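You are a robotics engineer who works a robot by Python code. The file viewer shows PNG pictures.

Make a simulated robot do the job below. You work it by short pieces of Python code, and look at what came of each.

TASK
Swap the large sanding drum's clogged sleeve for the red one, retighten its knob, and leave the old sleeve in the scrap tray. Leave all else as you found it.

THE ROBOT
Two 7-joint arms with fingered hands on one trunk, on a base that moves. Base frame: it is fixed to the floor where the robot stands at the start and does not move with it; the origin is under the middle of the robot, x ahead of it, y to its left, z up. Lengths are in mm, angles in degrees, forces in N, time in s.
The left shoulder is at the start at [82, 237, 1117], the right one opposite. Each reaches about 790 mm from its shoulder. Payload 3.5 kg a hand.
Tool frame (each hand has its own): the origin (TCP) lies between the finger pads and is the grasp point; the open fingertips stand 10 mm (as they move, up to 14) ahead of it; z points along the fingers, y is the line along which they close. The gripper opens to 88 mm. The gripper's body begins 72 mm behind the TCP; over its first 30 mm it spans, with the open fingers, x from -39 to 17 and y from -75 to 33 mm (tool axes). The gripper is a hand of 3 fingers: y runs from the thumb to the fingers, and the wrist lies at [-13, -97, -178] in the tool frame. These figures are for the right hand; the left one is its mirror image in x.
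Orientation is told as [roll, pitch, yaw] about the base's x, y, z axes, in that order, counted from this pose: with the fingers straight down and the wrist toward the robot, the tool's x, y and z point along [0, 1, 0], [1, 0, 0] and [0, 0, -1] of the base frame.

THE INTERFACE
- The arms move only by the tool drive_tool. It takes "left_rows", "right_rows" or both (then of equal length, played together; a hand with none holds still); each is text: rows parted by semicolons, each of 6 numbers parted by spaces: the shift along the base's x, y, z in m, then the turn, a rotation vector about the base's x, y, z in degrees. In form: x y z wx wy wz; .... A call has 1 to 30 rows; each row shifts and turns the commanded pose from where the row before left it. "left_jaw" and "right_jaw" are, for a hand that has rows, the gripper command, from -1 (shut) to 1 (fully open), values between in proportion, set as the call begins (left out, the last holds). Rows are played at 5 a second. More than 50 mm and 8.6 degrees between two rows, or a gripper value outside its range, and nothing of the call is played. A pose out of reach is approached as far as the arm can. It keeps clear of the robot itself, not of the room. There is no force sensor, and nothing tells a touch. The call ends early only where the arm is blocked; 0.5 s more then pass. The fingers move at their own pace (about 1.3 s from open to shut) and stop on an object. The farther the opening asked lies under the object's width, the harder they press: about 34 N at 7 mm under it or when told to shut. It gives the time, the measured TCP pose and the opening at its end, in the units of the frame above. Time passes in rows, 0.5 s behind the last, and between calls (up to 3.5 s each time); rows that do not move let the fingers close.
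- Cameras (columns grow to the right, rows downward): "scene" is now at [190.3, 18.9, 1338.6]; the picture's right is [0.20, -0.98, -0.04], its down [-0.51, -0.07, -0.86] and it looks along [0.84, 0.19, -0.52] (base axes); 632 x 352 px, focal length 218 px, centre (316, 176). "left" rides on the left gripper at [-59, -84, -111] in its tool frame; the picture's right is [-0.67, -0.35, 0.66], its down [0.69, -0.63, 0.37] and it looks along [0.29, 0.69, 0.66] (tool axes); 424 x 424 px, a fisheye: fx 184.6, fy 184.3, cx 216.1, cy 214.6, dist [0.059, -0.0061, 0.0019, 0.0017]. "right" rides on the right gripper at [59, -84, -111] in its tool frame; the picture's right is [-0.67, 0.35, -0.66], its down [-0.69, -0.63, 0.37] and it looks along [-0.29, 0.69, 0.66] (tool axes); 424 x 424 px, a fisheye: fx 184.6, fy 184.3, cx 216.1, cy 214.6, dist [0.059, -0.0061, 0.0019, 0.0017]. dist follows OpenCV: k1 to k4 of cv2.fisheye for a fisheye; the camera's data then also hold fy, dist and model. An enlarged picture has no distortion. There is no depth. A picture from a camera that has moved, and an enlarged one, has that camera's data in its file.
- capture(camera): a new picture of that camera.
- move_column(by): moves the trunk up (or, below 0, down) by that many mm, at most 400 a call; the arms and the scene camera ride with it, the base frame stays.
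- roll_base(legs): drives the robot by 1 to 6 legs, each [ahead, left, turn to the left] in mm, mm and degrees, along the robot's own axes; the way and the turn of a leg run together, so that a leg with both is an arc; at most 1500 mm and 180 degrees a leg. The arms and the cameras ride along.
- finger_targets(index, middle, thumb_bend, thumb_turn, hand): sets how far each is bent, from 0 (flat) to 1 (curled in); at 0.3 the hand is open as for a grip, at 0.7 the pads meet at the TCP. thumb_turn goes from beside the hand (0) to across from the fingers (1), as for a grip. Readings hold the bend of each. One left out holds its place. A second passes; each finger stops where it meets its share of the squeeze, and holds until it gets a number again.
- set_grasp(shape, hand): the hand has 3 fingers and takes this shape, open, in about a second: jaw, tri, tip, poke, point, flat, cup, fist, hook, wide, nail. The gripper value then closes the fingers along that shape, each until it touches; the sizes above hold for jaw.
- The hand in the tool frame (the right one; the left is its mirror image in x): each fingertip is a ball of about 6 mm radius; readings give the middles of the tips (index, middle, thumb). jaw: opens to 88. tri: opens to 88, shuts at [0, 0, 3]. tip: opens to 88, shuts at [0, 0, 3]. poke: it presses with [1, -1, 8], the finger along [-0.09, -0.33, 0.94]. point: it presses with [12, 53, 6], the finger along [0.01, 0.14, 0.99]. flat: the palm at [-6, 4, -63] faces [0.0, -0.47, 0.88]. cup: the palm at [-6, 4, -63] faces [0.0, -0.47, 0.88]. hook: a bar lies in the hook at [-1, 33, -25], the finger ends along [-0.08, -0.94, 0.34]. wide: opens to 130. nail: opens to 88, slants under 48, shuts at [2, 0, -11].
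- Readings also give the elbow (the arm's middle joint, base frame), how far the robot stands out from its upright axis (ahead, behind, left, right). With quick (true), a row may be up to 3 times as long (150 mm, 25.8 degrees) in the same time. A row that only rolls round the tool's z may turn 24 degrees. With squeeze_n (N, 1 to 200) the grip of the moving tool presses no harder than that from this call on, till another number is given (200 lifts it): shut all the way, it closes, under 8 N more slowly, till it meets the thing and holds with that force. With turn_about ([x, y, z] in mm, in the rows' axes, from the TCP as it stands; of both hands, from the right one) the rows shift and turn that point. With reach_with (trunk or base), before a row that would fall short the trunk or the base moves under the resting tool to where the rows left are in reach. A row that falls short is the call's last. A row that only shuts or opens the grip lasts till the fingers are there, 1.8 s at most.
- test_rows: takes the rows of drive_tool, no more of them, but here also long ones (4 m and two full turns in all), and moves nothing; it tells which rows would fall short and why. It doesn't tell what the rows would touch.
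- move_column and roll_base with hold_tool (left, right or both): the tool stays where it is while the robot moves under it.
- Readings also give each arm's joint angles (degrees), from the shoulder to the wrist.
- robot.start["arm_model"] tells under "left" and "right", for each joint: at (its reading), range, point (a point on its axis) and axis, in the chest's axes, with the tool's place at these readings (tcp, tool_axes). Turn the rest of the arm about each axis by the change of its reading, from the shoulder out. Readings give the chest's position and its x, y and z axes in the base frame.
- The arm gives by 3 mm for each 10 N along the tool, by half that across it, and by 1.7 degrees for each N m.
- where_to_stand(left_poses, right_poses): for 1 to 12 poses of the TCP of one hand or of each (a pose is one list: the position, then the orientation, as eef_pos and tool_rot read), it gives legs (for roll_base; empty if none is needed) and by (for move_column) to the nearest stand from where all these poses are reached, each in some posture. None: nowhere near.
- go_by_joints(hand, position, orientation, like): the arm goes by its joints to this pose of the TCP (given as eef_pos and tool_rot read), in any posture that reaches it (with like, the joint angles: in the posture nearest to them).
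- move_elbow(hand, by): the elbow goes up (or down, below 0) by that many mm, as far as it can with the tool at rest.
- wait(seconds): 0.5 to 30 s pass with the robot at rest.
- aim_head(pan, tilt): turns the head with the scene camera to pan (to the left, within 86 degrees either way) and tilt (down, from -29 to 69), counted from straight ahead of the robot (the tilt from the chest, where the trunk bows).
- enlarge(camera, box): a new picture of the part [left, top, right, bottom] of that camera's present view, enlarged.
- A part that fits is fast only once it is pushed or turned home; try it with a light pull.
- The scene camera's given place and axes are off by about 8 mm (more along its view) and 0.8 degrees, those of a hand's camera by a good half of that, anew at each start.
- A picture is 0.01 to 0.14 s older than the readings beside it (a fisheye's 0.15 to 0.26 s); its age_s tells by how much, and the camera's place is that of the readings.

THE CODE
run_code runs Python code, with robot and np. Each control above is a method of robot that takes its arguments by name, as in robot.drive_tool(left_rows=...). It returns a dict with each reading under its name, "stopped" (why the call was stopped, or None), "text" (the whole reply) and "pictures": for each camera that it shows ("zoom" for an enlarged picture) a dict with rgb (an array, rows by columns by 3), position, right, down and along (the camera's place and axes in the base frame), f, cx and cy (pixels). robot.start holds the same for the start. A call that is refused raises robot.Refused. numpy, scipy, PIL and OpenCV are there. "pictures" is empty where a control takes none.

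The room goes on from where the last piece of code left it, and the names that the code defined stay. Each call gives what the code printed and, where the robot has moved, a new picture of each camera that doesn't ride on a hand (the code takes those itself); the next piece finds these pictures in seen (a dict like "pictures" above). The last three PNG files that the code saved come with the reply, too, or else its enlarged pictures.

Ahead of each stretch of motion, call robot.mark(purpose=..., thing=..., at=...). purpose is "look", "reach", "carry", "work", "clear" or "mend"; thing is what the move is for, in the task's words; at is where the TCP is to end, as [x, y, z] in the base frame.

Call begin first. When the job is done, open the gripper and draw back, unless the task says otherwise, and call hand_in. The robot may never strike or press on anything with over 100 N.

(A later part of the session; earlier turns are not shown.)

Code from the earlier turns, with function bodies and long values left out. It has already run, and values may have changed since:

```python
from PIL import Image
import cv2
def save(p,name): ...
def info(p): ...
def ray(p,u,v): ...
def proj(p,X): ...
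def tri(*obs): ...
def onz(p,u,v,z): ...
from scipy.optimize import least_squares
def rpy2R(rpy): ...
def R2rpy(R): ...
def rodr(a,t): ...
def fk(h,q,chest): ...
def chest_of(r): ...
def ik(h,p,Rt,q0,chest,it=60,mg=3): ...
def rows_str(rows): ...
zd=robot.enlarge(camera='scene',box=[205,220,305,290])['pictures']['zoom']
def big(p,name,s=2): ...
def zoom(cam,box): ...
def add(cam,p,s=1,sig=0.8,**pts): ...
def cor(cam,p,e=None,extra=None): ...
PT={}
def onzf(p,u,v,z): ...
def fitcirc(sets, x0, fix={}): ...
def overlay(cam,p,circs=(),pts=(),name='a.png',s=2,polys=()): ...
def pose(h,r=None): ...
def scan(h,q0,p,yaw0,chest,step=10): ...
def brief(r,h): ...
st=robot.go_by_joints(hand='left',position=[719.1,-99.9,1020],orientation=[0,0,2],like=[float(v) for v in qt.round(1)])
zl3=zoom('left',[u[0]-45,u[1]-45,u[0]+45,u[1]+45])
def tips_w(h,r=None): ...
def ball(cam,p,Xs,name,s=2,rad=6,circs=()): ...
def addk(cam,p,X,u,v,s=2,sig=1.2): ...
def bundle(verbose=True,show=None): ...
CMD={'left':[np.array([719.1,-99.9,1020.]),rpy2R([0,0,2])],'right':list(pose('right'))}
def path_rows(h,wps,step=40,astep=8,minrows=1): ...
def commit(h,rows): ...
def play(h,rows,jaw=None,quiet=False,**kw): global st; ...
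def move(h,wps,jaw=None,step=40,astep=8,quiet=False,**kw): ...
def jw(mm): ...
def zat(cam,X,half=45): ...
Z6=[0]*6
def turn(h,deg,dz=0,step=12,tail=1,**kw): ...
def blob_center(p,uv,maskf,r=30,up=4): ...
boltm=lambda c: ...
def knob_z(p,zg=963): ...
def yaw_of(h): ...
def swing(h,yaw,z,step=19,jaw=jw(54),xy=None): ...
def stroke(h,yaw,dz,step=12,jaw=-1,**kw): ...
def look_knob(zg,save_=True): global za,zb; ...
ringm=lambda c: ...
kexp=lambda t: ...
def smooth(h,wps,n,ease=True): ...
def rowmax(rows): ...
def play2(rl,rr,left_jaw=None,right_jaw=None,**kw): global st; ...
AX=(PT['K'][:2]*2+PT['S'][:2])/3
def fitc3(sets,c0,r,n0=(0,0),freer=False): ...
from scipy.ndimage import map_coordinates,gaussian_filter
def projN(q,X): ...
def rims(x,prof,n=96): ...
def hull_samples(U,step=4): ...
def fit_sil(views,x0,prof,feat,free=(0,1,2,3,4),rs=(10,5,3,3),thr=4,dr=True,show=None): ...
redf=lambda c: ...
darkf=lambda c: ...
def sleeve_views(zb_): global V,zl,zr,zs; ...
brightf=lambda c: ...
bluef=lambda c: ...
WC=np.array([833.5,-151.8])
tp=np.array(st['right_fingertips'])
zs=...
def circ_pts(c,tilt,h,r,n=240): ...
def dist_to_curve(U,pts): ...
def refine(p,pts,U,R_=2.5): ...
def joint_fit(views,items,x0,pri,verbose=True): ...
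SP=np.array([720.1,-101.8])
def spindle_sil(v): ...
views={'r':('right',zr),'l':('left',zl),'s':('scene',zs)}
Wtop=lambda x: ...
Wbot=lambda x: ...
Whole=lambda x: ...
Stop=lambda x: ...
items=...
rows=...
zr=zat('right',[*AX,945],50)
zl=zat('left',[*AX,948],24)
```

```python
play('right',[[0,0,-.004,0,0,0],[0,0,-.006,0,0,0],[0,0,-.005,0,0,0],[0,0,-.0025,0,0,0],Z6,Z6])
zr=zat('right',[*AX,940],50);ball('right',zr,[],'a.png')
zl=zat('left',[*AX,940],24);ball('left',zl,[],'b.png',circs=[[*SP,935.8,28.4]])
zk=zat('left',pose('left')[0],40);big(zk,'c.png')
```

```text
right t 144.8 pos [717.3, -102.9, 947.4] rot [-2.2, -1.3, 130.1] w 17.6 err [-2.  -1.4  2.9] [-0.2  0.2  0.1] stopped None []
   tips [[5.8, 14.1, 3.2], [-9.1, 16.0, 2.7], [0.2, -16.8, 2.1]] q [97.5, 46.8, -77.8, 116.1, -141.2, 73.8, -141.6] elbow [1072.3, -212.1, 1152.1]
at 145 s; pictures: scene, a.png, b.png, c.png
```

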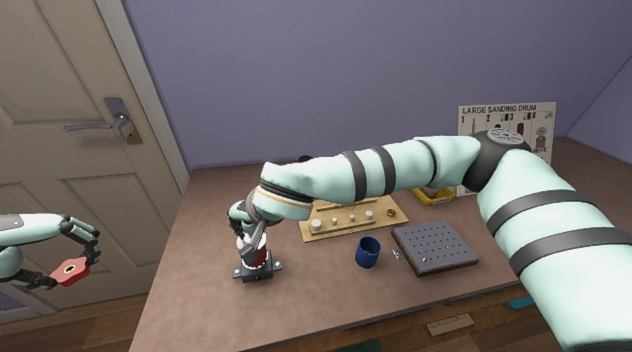

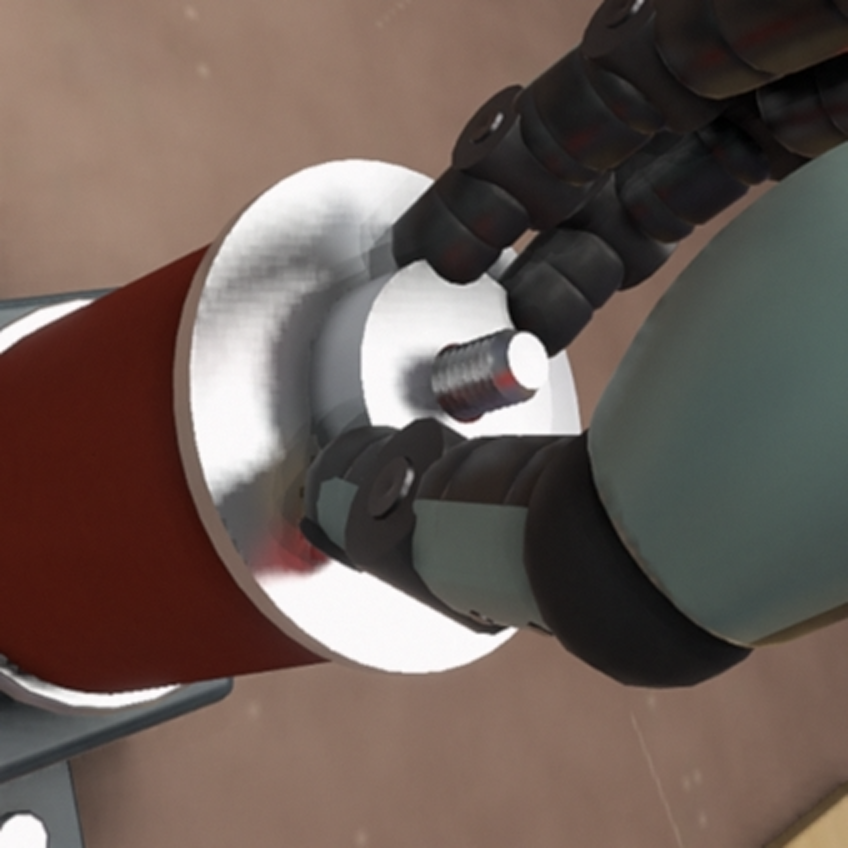

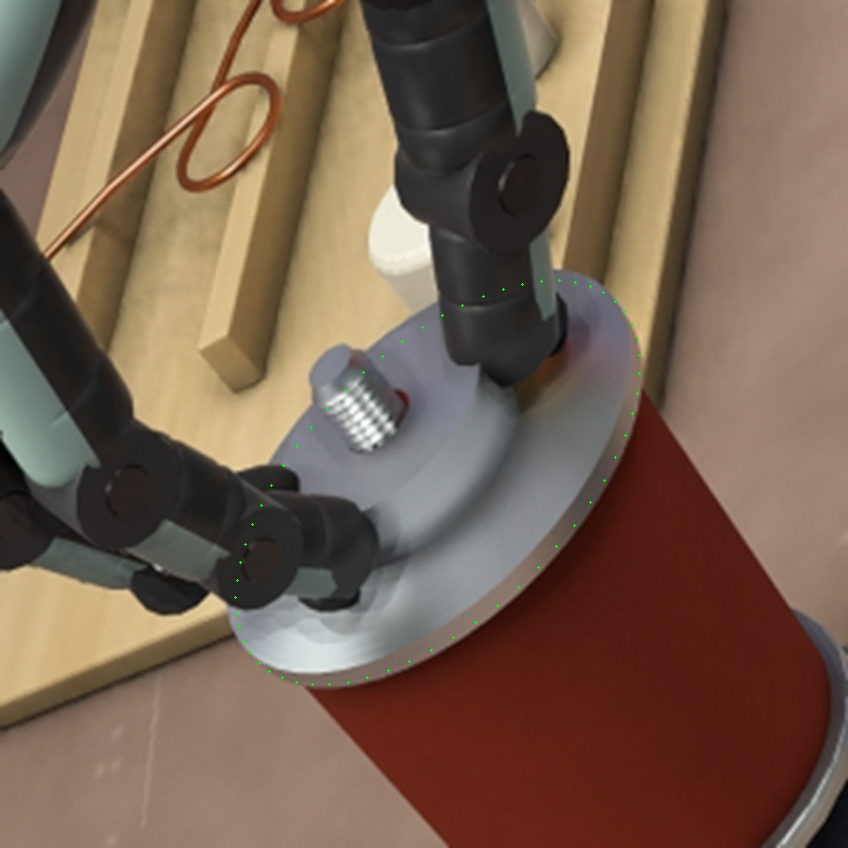

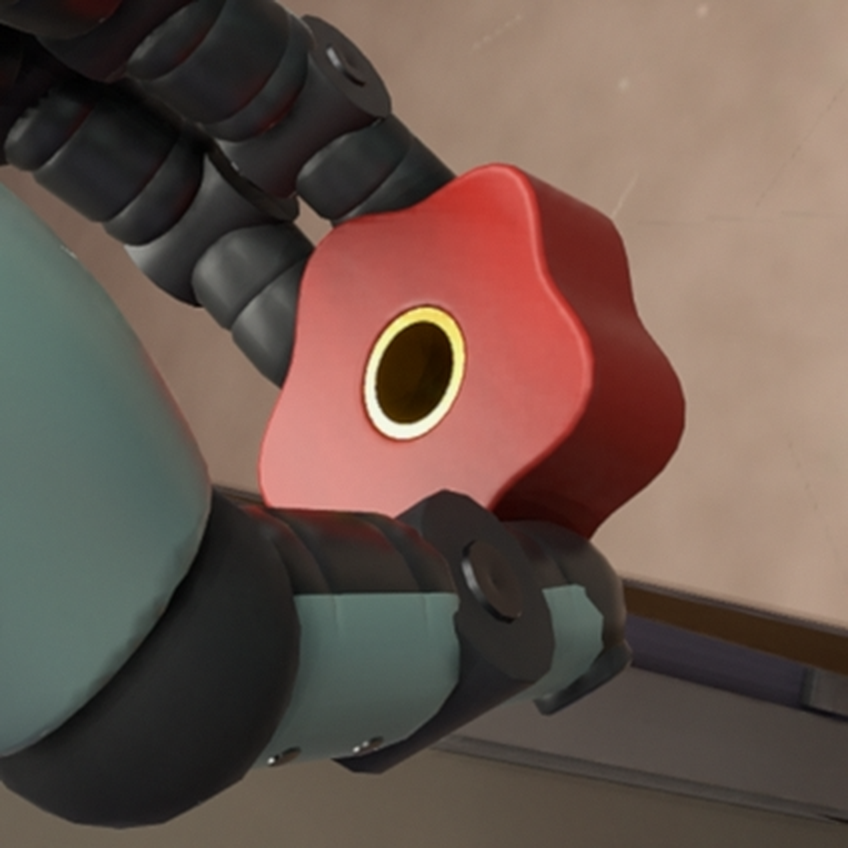

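```python
def star(c,tilt,phi,h,r0,r1,n=360):
    ax=np.array([np.tan(np.radians(tilt[0])),np.tan(np.radians(tilt[1])),1.]);ax/=np.linalg.norm(ax)
    a=np.cross([0,1,0],ax);a/=np.linalg.norm(a);b=np.cross(ax,a);t=np.linspace(0,2*np.pi,n,endpoint=False)
    r=r0+r1*np.cos(5*(t-np.radians(phi)))
    return np.array(c)+h*ax+r[:,None]*(np.outer(np.cos(t),a)+np.outer(np.sin(t),b))
# x: top centre(3), tilt(2), phase, r0, r1, height, ring radius
Ktop=lambda x:star(x[:3],x[3:5],x[5],-0.3,x[6],x[7]);Kbot=lambda x:star(x[:3],x[3:5],x[5],-x[8],x[6],x[7]);Kring=lambda x:circ_pts(x[:3],x[3:5],0,x[9])
views={'l':('left',zl3),'s':('scene',zd)}
items=[('l',Ktop,[(335,238),(313,270),(305,320),(288,360),(279,398),(295,433),(335,455),(362,488),(398,511),(375,237),(415,235),(455,223)]),
 ('l',Kbot,[(578,400),(568,432),(535,460),(497,488),(470,516),(448,524),(572,375)]),
 ('l',Kring,[(360,356),(399,311),(438,356),(399,401),(372,324),(427,388)]),
 ('s',Ktop,[(590,44),(560,54),(535,69),(505,78),(482,95),(478,115),(615,58),(640,78),(662,90)]),
 ('s',Kbot,[(497,218),(515,229),(550,227),(585,232),(615,226),(670,140)]),
 ('s',Kring,[(538,122),(567,98),(597,118),(567,144)])]
xk0=joint_fit(views,items,[720,-102,962.5,0,0,3,17.2,1.9,14.5,5.6],[5,5,5,.01,.01,9,1,1,3,1])
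q=cor('left',zl3);im=cv2.resize(zl3['rgb'],None,fx=2,fy=2,interpolation=cv2.INTER_CUBIC)
def draw(cam,p,curves,name):
    q=cor(cam,p);im=cv2.resize(p['rgb'],None,fx=2,fy=2,interpolation=cv2.INTER_CUBIC)
    for C in curves:
        for u in projN(q,C[::3])*2:cv2.circle(im,(int(u[0]),int(u[1])),1,(0,255,0),-1)
    Image.fromarray(im).save(name)
draw('left',zl3,[Ktop(xk0),Kbot(xk0),Kring(xk0)],'a.png')
zks=zat('scene',pose('left')[0],22);big(zks,'b.png')
print(st['left_eef_pos'],st['left_tool_rot'],st['left_fingertips'])
```

```text
x [ 719.18 -103.02  964.99   -0.     -0.      3.37   16.87    1.77   12.09
    5.44] 
sd [0.84 0.97 1.42 0.01 0.01 0.48 0.14 0.06 0.28 0.07] rms 0.73 
cam [[ 0.03 -0.04  0.44 -0.01  0.04  0.01]
 [-0.24 -0.1  -0.24  0.   -0.07  0.  ]]
[494.5, -160.4, 1021.6] [0.0, 0.0, 44.9] [[-5.0, 19.0, 3.5], [9.2, 16.2, 2.5], [-0.5, -22.4, 2.2]]
at 145 s; pictures: a.png, b.png
```

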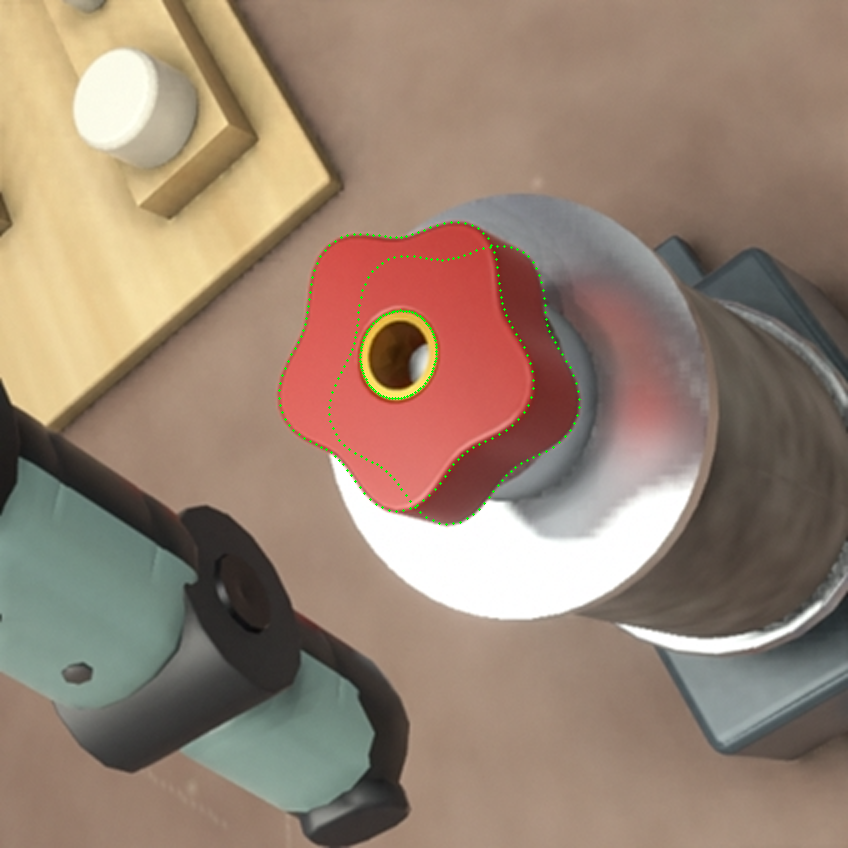

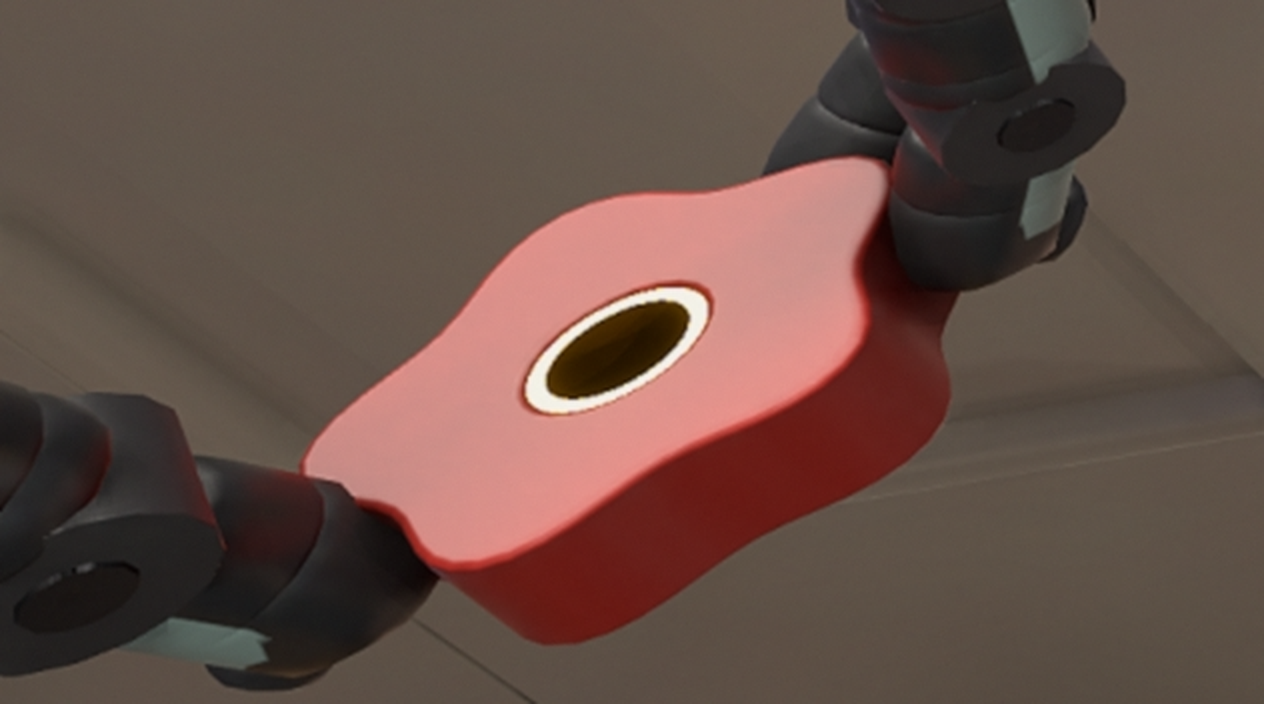

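```python
pL,RL=pose('left')
views={'l':('left',zk),'s':('scene',zks)}
items=[('l',Ktop,[(259,465),(268,420),(290,370),(300,300),(312,255),(340,223),(385,214),(430,200),(465,173),(500,164)]),
 ('l',Kbot,[(686,405),(675,455),(640,495),(600,530),(672,360),(645,325),(628,265)]),
 ('l',Kring,[(364,385),(385,330),(430,306),(466,355),(445,415),(400,440)]),
 ('s',Ktop,[(302,462),(325,425),(380,385),(440,335),(490,270),(550,217),(620,194),(700,192),(780,174),(850,157)]),
 ('s',Kbot,[(555,645),(620,630),(700,575),(770,533),(850,495),(920,450),(949,390)]),
 ('s',Kring,[(523,388),(560,332),(620,297),(680,284),(712,305),(680,365),(620,400),(560,415)])]
xk=joint_fit(views,items,[*(pL+[0,-1,3]),0,0,47,17.1,1.8,12.3,5.52],[5,5,5,9,9,9,.05,.03,.1,.03])
xk=joint_fit(views,items,xk,[5,5,5,9,9,9,.05,.03,.1,.03])
draw('left',zk,[Ktop(xk),Kbot(xk),Kring(xk)],'a.png');draw('scene',zks,[Ktop(xk),Kbot(xk),Kring(xk)],'b.png')
axk=np.array([np.tan(np.radians(xk[3])),np.tan(np.radians(xk[4])),1.]);axk/=np.linalg.norm(axk)
KT=RL.T@(xk[:3]-pL);KA=RL.T@axk;print('top centre in tool',KT.round(2),'axis',KA.round(3),np.degrees(np.arccos(-KA[2])).round(1))
```

```text
x [ 496.26 -162.01 1025.27    0.73    0.33   54.76   17.06    1.82   12.17
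    5.53] 
sd [0.79 0.79 0.85 0.3  0.28 0.33 0.06 0.03 0.11 0.02] rms 0.74 
cam [[ 0.14  0.44  0.09 -0.04  0.03  0.06]
 [ 0.27 -0.28 -0.08  0.05  0.03 -0.03]]
x [ 496.4  -162.24 1025.53    0.79    0.32   54.79   17.03    1.83   12.13
    5.53] 
sd [0.71 0.75 0.79 0.29 0.28 0.33 0.05 0.02 0.08 0.02] rms 0.69 
cam [[ 0.17  0.27  0.05 -0.03  0.02  0.07]
 [ 0.17 -0.27 -0.04  0.05  0.03 -0.03]]
top centre in tool [-2.64  0.05 -3.93] axis [-0.006  0.014 -1.   ] 0.9
at 145 s; pictures: a.png, b.png
```

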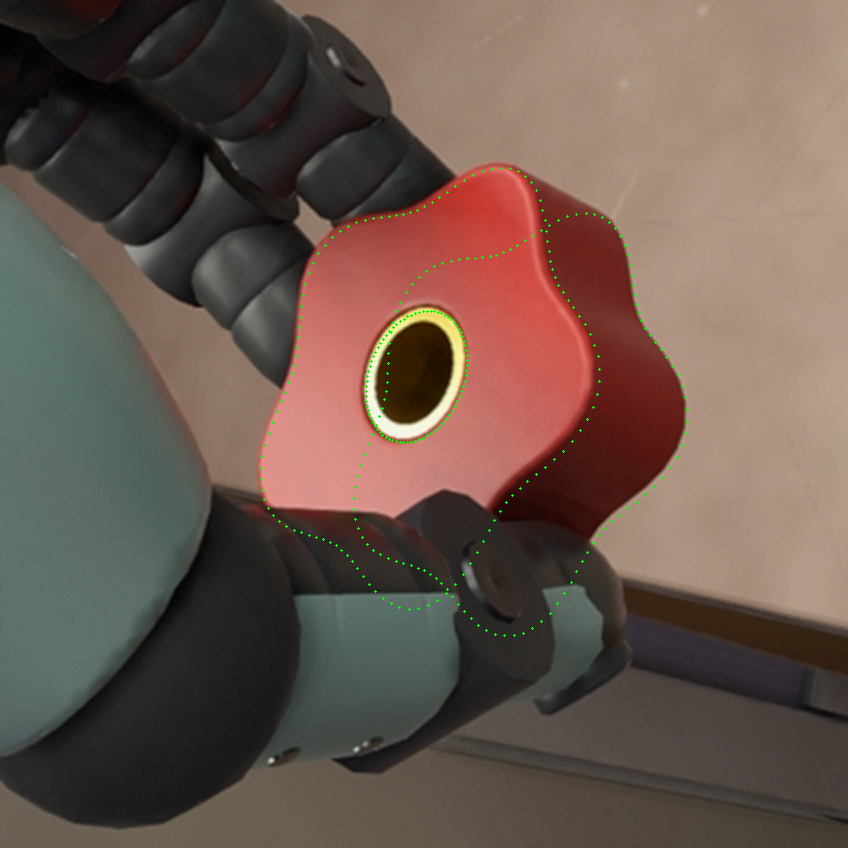

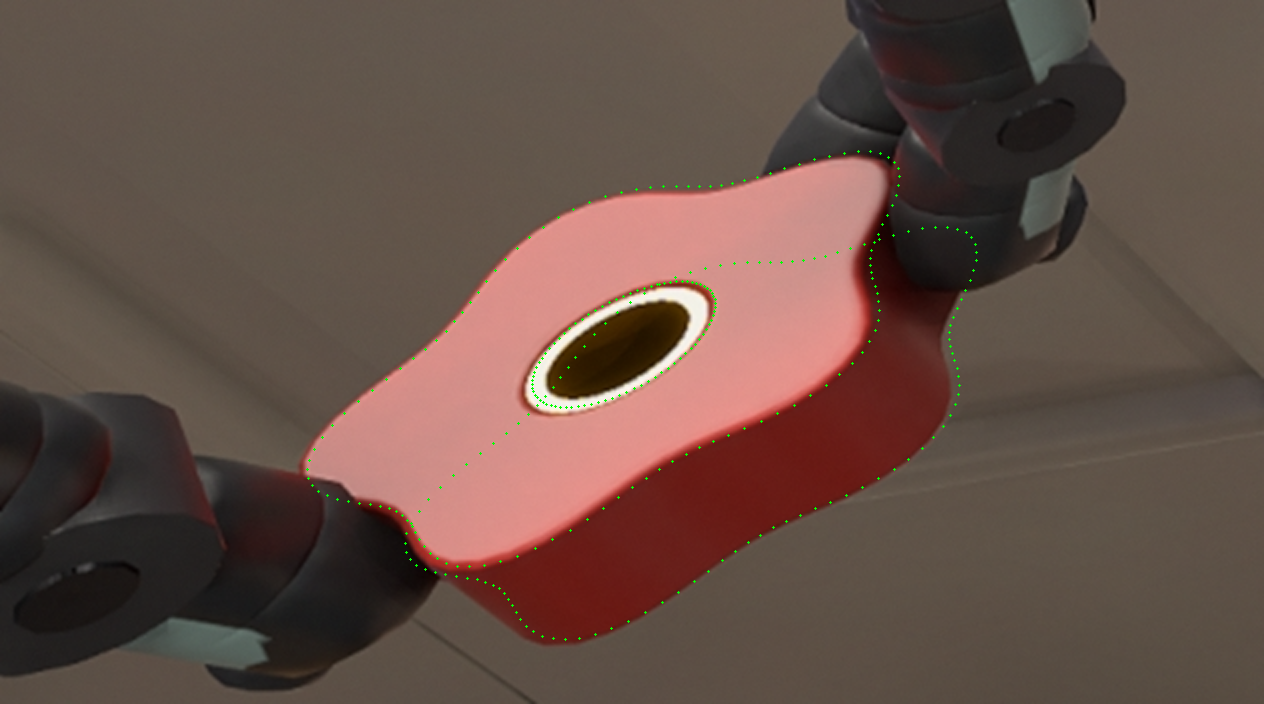

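```python
CMD['left']=[np.array([495,-160,1022.3]),CMD['left'][1]]
rr=[[0,0,.002,0,0,0],Z6,[0,0,.008,0,0,0],[0,0,.02,0,0,0]];sv=CMD['right'];commit('right',rr)
rr+=smooth('right',[([760,-112,995],[0,0,131]),([880,-140,990],[0,0,136]),([962,-152,965],[0,0,140])],10);CMD['right']=sv
off=(rpy2R([0,0,152])@KT)[:2];tgt=SP-off;print(tgt)
rl=[Z6]*4+smooth('left',[([600,-135,1022],[0,0,85]),([700,-108,1008],[0,0,135]),([*tgt,981],[0,0,152],1.5)],21)+[Z6]*3
rr+=[Z6]*(len(rl)-len(rr));print(len(rl),rowmax(rl),rowmax(rr))
t=robot.test_rows(left_rows=rows_str(rl),right_rows=rows_str(rr))['text'];print(t)
if t.startswith('every'):
    robot.mark(purpose='carry',thing='knob',at=[float(tgt[0]),float(tgt[1]),964])
    play2(rl,rr,right_jaw=jw(44))
    zl=zat('left',[*SP,965],50);big(zl,'a.png')
    zs=zat('scene',[*SP,962],22);big(zs,'b.png')
    zr=zat('right',[*SP,962],22);big(zr,'c.png')
```

```text
[ 718.9013084  -104.15577382]
28 (np.float64(16.8), np.float64(6.2)) (np.float64(29.1), np.float64(1.7))
right hand would fall short: row 12, 13, 14 (row 12: joint 7 at its end (1 is at the shoulder); short by 5.0 mm and 0.0 degrees; another posture of the arm reaches the last pose; with reach_with the robot looks for a place from which the rows are in reach)
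left fingertips at the last pose, as now bent (base frame): [[705.0, -91.0, 978.0], [701.0, -105.0, 978.0], [738.0, -115.0, 979.0]]
right fingertips at the last pose, as now bent (base frame): [[946.0, -150.0, 963.0], [954.0, -137.0, 963.0], [974.0, -165.0, 964.0]]
at 145 s; pictures: scene
```

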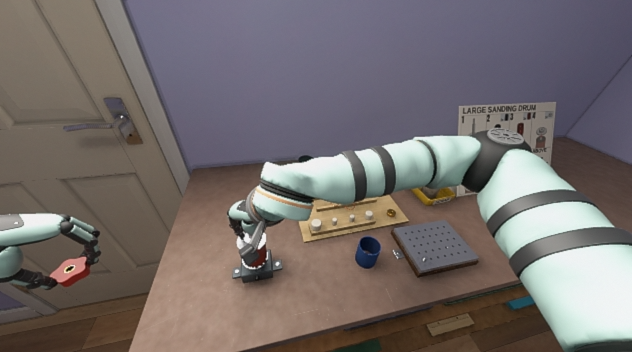

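```python
for yw in (130,124,118):
    rr=[[0,0,.002,0,0,0],Z6,[0,0,.008,0,0,0],[0,0,.02,0,0,0]];sv=CMD['right'];commit('right',rr)
    rr+=smooth('right',[([760,-110,995],[0,0,130]),([880,-128,990],[0,0,(130+yw)/2]),([962,-135,965],[0,0,yw])],10);CMD['right']=sv
    rr+=[Z6]*(len(rl)-len(rr))
    t=robot.test_rows(left_rows=rows_str(rl),right_rows=rows_str(rr))['text'];print(yw,t.split('\n')[0])
    if t.startswith('every'):break
if t.startswith('every'):
    robot.mark(purpose='carry',thing='knob',at=[float(tgt[0]),float(tgt[1]),964])
    play2(rl,rr,right_jaw=jw(44))
    zl=zat('left',[*SP,965],50);big(zl,'a.png')
    zs=zat('scene',[*SP,962],22);big(zs,'b.png')
    zr=zat('right',[*SP,962],22);big(zr,'c.png')
```

```text
130 every row is in reach
left t 151.2 pos [717.9, -103.6, 978.8] rot [0.1, 0.2, 151.4] w 21.2 err [-1.   0.6 -2.2] [-0.2 -0.1 -0.6] q [142.0, 20.1, -120.0, 93.3, 141.8, -94.4, 171.1] elbow [580.3, -265.1, 1320.0]
right t 151.2 pos [959.2, -137.6, 967.3] rot [-0.3, 0.1, 130.1] w 42.3 err [-2.8 -2.6  2.3] [ 0.1 -0.3  0.1] q [90.6, 95.9, -80.0, 131.4, -107.2, 49.8, -171.8] elbow [1244.3, -392.3, 1199.0]
stopped None []
at 151 s; pictures: scene, a.png, b.png, c.png
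```

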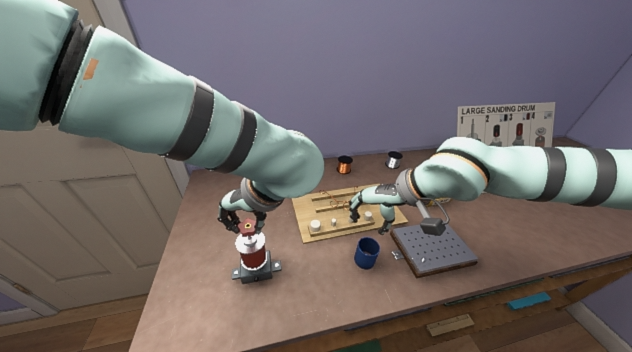

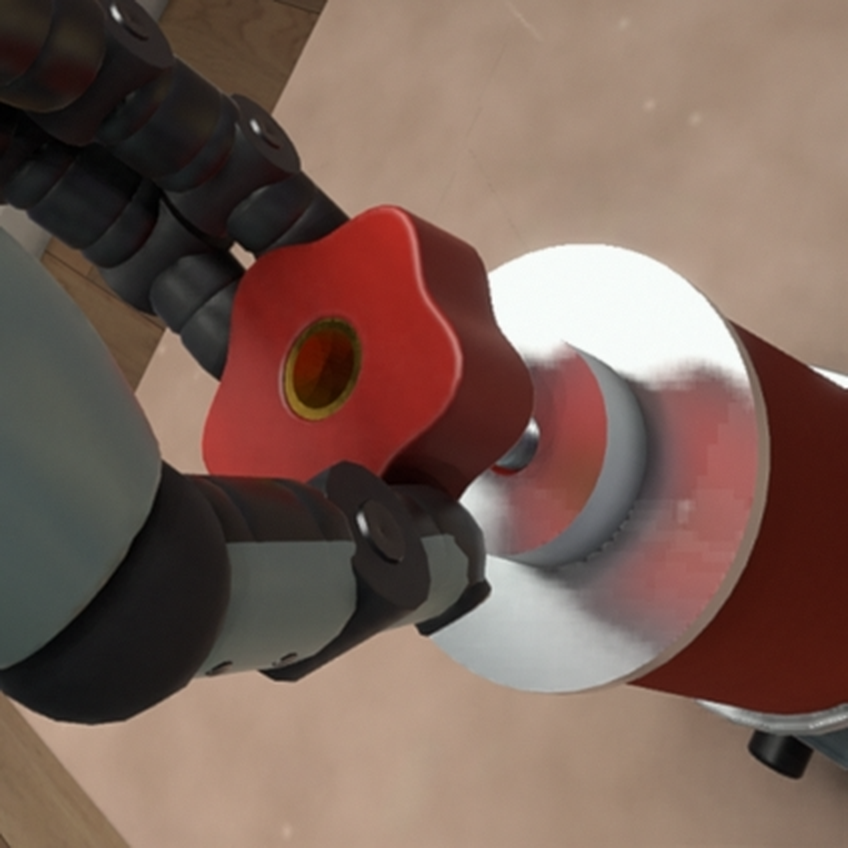

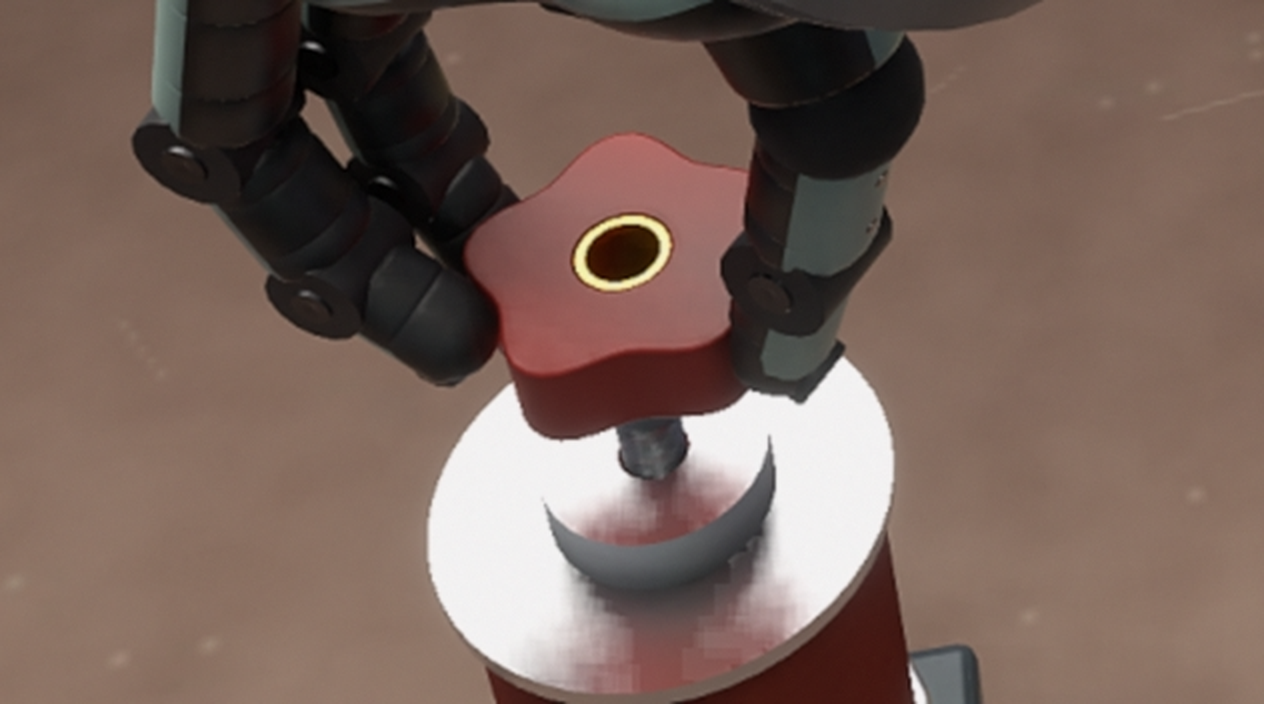

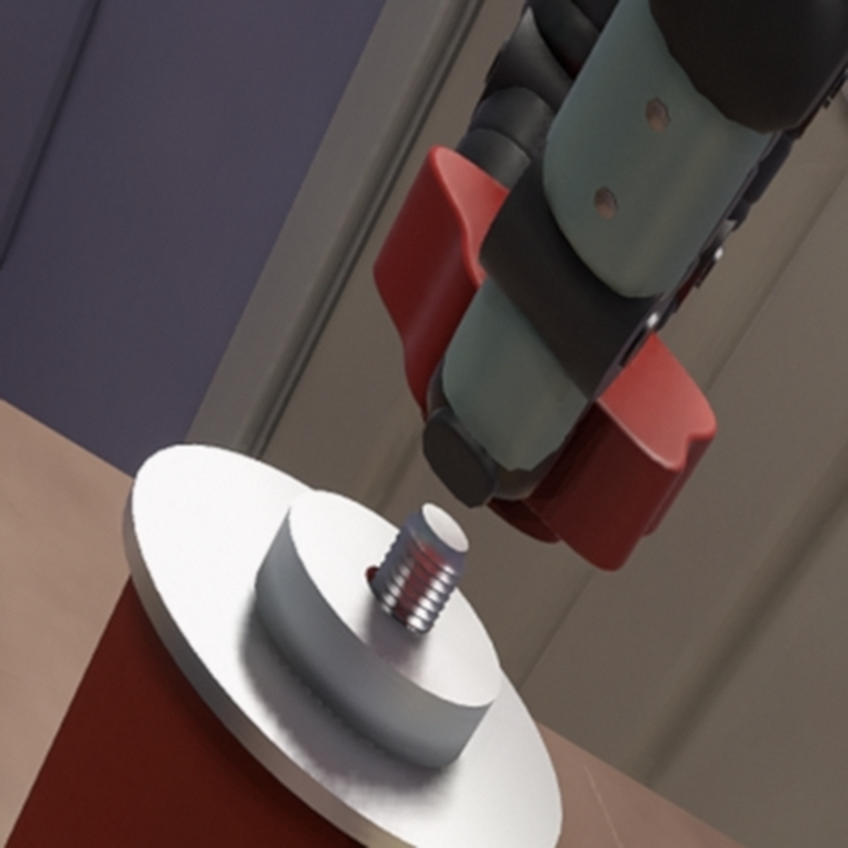

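```python
def sp_sil(v,r=4.0):
    o=cor(*views[v])['position'];d=np.r_[SP,950]-o;a=np.cross(d,[0,0,1]);a/=np.linalg.norm(a);z=np.linspace(935,965,60)
    C=np.r_[np.c_[np.tile(SP+a[:2]*r,(60,1)),z],np.c_[np.tile(SP-a[:2]*r,(60,1)),z[::-1]]]
    return lambda x:C
views={'l':('left',zl),'s':('scene',zs),'r':('right',zr)}
Wt=lambda x:circ_pts([x[10],x[11],x[12]],[0,0],0,28.38)
items=[('l',Ktop,[(203,440),(210,408),(227,368),(234,310),(245,275),(268,252),(305,244),(340,228),(365,211),(390,205)]),
 ('l',Kbot,[(534,405),(525,432),(500,462),(470,485),(525,370),(500,335),(490,290)]),
 ('l',Kring,[(284,380),(300,337),(335,317),(362,355),(345,402),(312,421)]),
 ('s',Ktop,[(465,255),(478,225),(510,205),(550,185),(585,150),(630,134),(665,143),(700,163),(735,168)]),
 ('s',Kbot,[(530,425),(560,439),(600,431),(650,418),(700,414),(735,402)]),
 ('s',Kring,[(572,262),(590,228),(635,213),(672,242),(655,278),(610,293)]),
 ('r',Ktop,[(440,146),(470,161),(500,181),(670,345),(700,388),(716,425)]),
 ('r',Kbot,[(374,275),(390,312),(404,360),(415,398),(610,570),(585,560)]),
 ('l',Wt,[(500,267),(540,249),(590,244),(650,261),(710,300),(745,360),(757,440),(735,550),(690,630),(560,693),(500,681),(450,653)]),
 ('s',Wt,[(428,530),(445,465),(490,405),(435,590),(470,648),(530,682),(620,692),(720,674),(800,628),(868,555),(893,470),(880,405)]),
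 ('r',Wt,[(185,444),(150,456),(132,495),(150,560),(200,645),(270,730),(340,792),(400,832),(240,456),(280,472),(520,695),(550,755),(562,810)]),
 ('r',lambda x:np.r_[SP,x[13]],[(444,528)]),
 ('r',sp_sil('r'),[(398,535),(385,558),(460,575),(447,600)]),
 ('s',sp_sil('s'),[(616,435),(620,452),(682,425),(686,445)])]
pL,RL=pose('left')
x0=[*(pL+RL@KT),0,0,161,17.05,1.82,12.2,5.53,720.1,-101.8,935.9,954.8];pri=[5,5,5,9,9,9,.05,.03,.1,.03,.3,.3,.4,.5]
xk=joint_fit(views,items,x0,pri)
x0[:6]=xk[:6];xk=joint_fit(views,items,x0,pri)
axk=np.array([np.tan(np.radians(xk[3])),np.tan(np.radians(xk[4])),1.]);axk/=np.linalg.norm(axk)
print('bottom of boss',(xk[:3]-17*axk).round(2),'in tool',(RL.T@(xk[:3]-pL)).round(2))
for v,n in zip('lsr','abc'):draw(*views[v],[Ktop(xk),Kbot(xk),Kring(xk),Wt(xk)],n+'.png')
```

```text
x [ 721.84 -101.68  982.65   -0.06   -0.3   161.61   16.92    1.83   12.28
    5.53  719.9  -101.99  936.32  955.07] 
sd [0.15 0.16 0.38 0.32 0.32 0.42 0.06 0.03 0.1  0.03 0.14 0.14 0.4  0.39] rms 1.05 
cam [[ 0.72 -0.9   0.23 -0.12  0.03  0.07]
 [ 0.21  0.21  0.57 -0.02  0.01  0.09]
 [-1.25  0.1   0.39 -0.04  0.08 -0.1 ]]
x [ 721.84 -101.66  982.65   -0.1    -0.24  161.65   16.91    1.83   12.3
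    5.54  719.9  -101.99  936.32  955.07] 
sd [0.15 0.16 0.38 0.32 0.33 0.42 0.06 0.03 0.11 0.03 0.14 0.14 0.4  0.39] rms 1.06 
cam [[ 0.72 -0.85  0.24 -0.11  0.03  0.06]
 [ 0.22  0.19  0.53 -0.02  0.01  0.09]
 [-1.28  0.07  0.44 -0.04  0.08 -0.09]]
bottom of boss [ 721.87 -101.58  965.65] in tool [-3.59 -2.54 -3.85]
at 151 s; pictures: a.png, b.png, c.png
```

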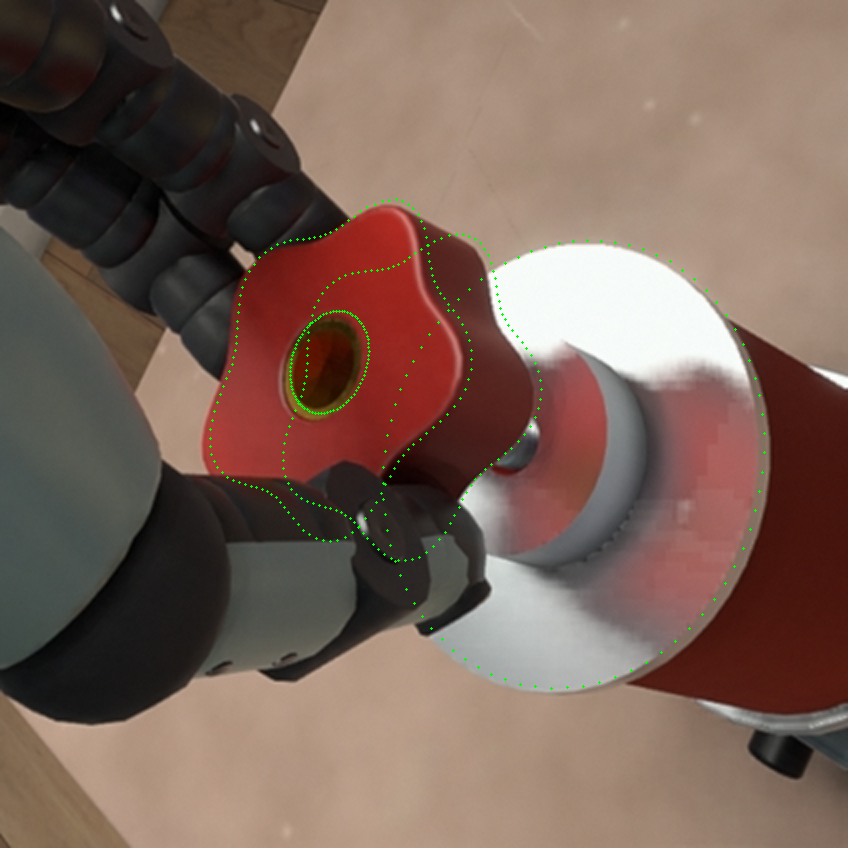

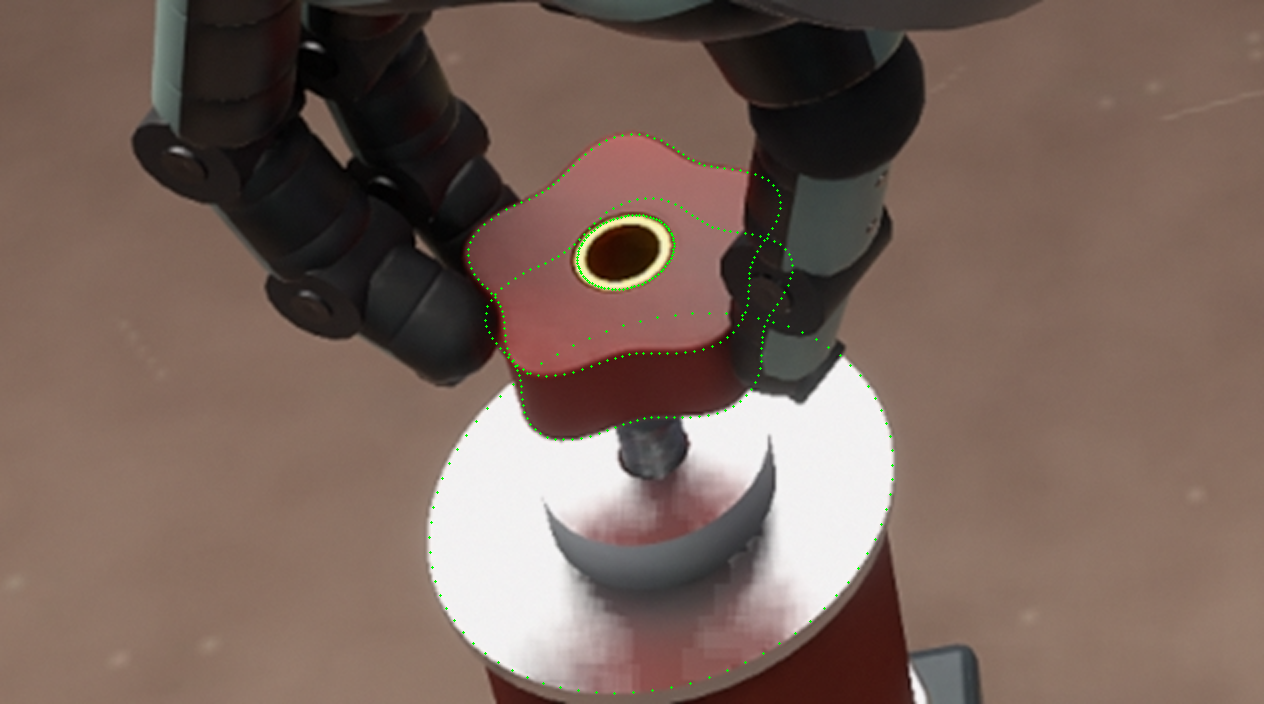

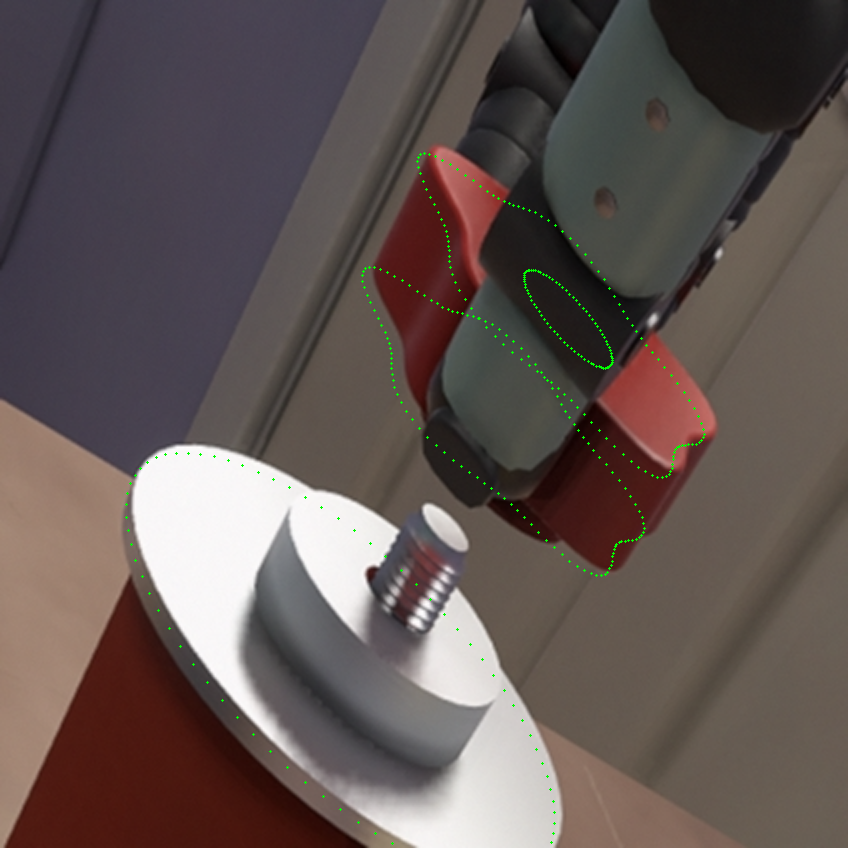

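```python
play('left',[[-.0018,-.0002,-.005,0,0,0],[0,0,-.0035,0,0,0],Z6,Z6],quiet=True)
def snap(p,U,R_=4,thr=5):
    f=gaussian_filter(p['rgb'].astype(float),(0.6,0.6,0))
old=dict(views);xk_prev=xk.copy();items_prev=items
def auto_items(views_new,x_new,x_old,views_old,items_old,R_=4):
    """carry hand-picked edge points over to new pictures by their place on the model"""
    out=[]
    for v,m,pts in items_old:
        qo=cor(*views_old[v]);qn=cor(*views_new[v]);Mo=m(x_old);Mn=m(x_new)
        if Mo.ndim==1:continue
        Uo=projN(qo,Mo);Un=projN(qn,Mn);new=[]
        for e in np.array(pts)/2:
            i=int(np.argmin(np.linalg.norm(Uo-e,axis=1)));new.append(Un[i]+(e-Uo[i]))
        out.append((v,m,refine(views_new[v][1],np.array(new),Un,R_)*2))
    return out
zl=zat('left',[*SP,960],50);zs=zat('scene',[*SP,960],22);zr=zat('right',[*SP,960],22)
big(zl,'a.png');big(zs,'b.png');big(zr,'c.png')
```

```text
left t 152.1 pos [718.1, -103.4, 971.6] rot [0.1, 0.2, 151.4] w 21.2 err [ 1.   1.  -0.9] [-0.2 -0.1 -0.6] stopped None []
at 152 s; pictures: scene, a.png, b.png, c.png
```

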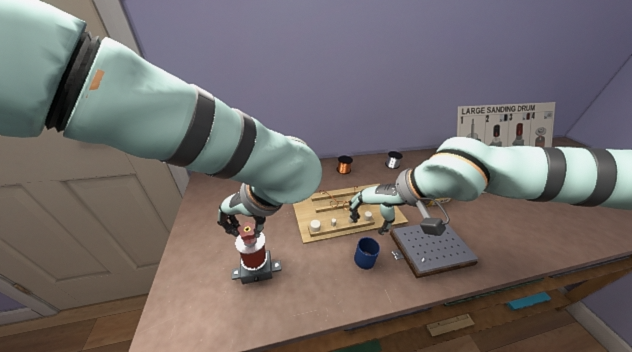

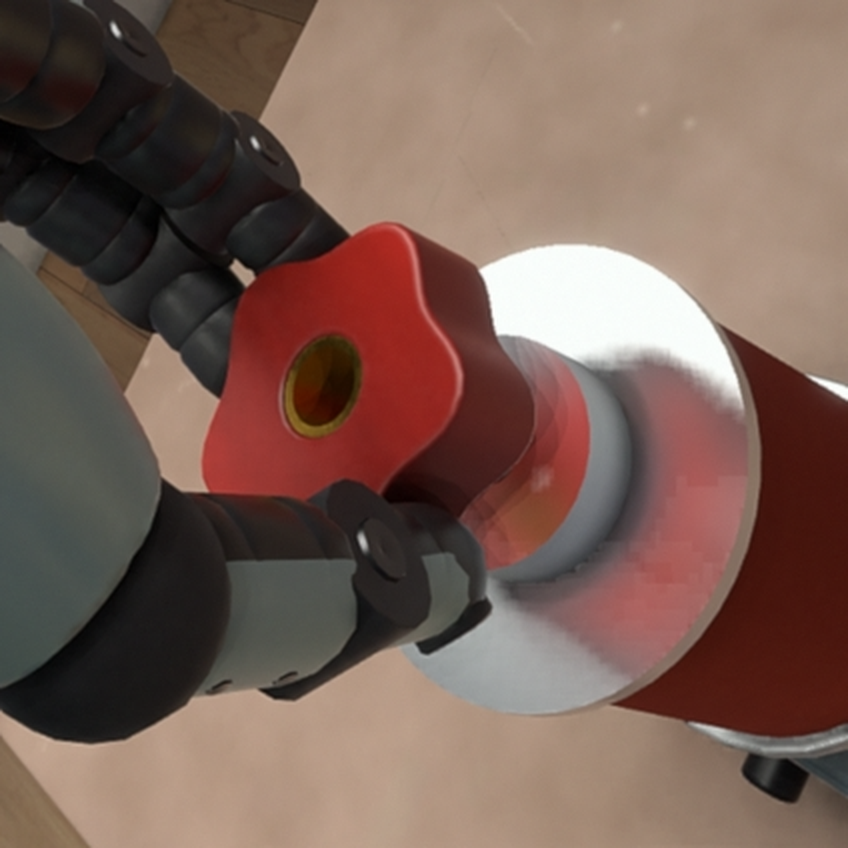

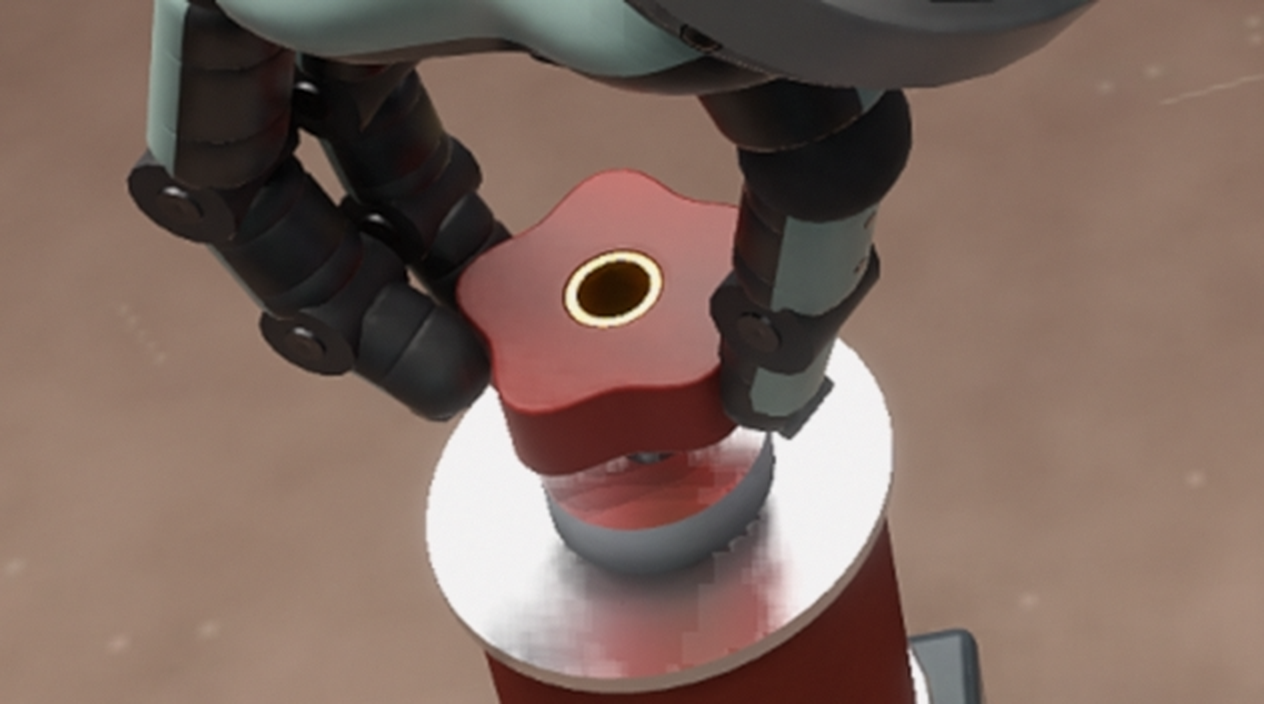

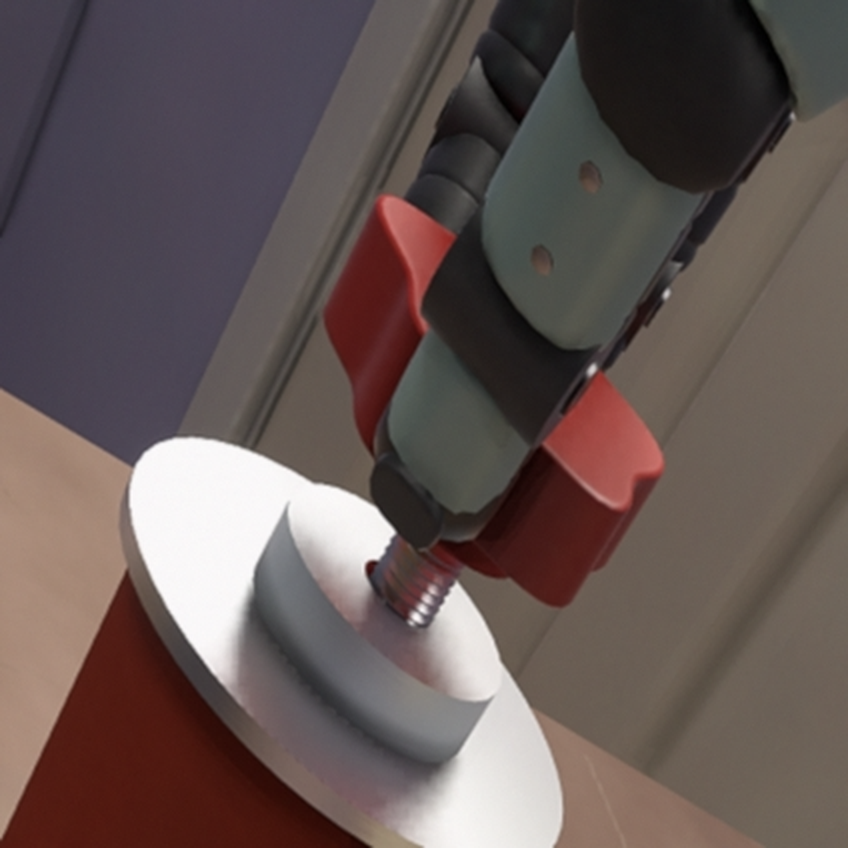

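```python
views={'l':('left',zl),'s':('scene',zs),'r':('right',zr)}
def refit(xg,passes=(7,3)):
    xo=xk_prev;xn=np.array(xg,float)
    for R_ in passes:
        it=auto_items(views,xn,xk_prev,old,[i for i in items_prev if i[1] in (Ktop,Kbot,Kring,Wt)],R_)
        x0=np.r_[xn[:6],16.95,1.83,12.28,5.53,719.9,-101.99,936.32,955]
        xn=joint_fit(views,it,x0,[5,5,5,3,3,9,.03,.03,.05,.03,.01,.01,.01,.5],verbose=R_==passes[-1])
    return xn,it
xg=xk_prev.copy();xg[:3]=[720.1,-101.8,974.2]
xk,it=refit(xg)
for v,n in zip('lsr','abc'):
    im=cv2.resize(views[v][1]['rgb'],None,fx=2,fy=2,interpolation=cv2.INTER_CUBIC)
    for vv,m,pts in it:
        if vv==v:
            for u in pts:cv2.circle(im,(int(u[0]),int(u[1])),2,(0,255,0),-1)
    Image.fromarray(im).save(n+'.png')
```

```text
x [ 719.57 -102.58  974.94    0.25    0.42  162.09   16.94    1.82   12.3
    5.52  719.9  -101.99  936.32  955.  ] 
sd [0.11 0.12 0.14 0.37 0.37 0.43 0.03 0.03 0.05 0.03 0.01 0.01 0.01 0.5 ] rms 2.15 
cam [[ 0.12 -0.96 -0.68  0.02 -0.02 -0.02]
 [-0.14 -0.14  0.18 -0.    0.03 -0.  ]
 [-1.12  1.11 -0.17  0.07  0.07 -0.01]]
at 152 s; pictures: a.png, b.png, c.png
```

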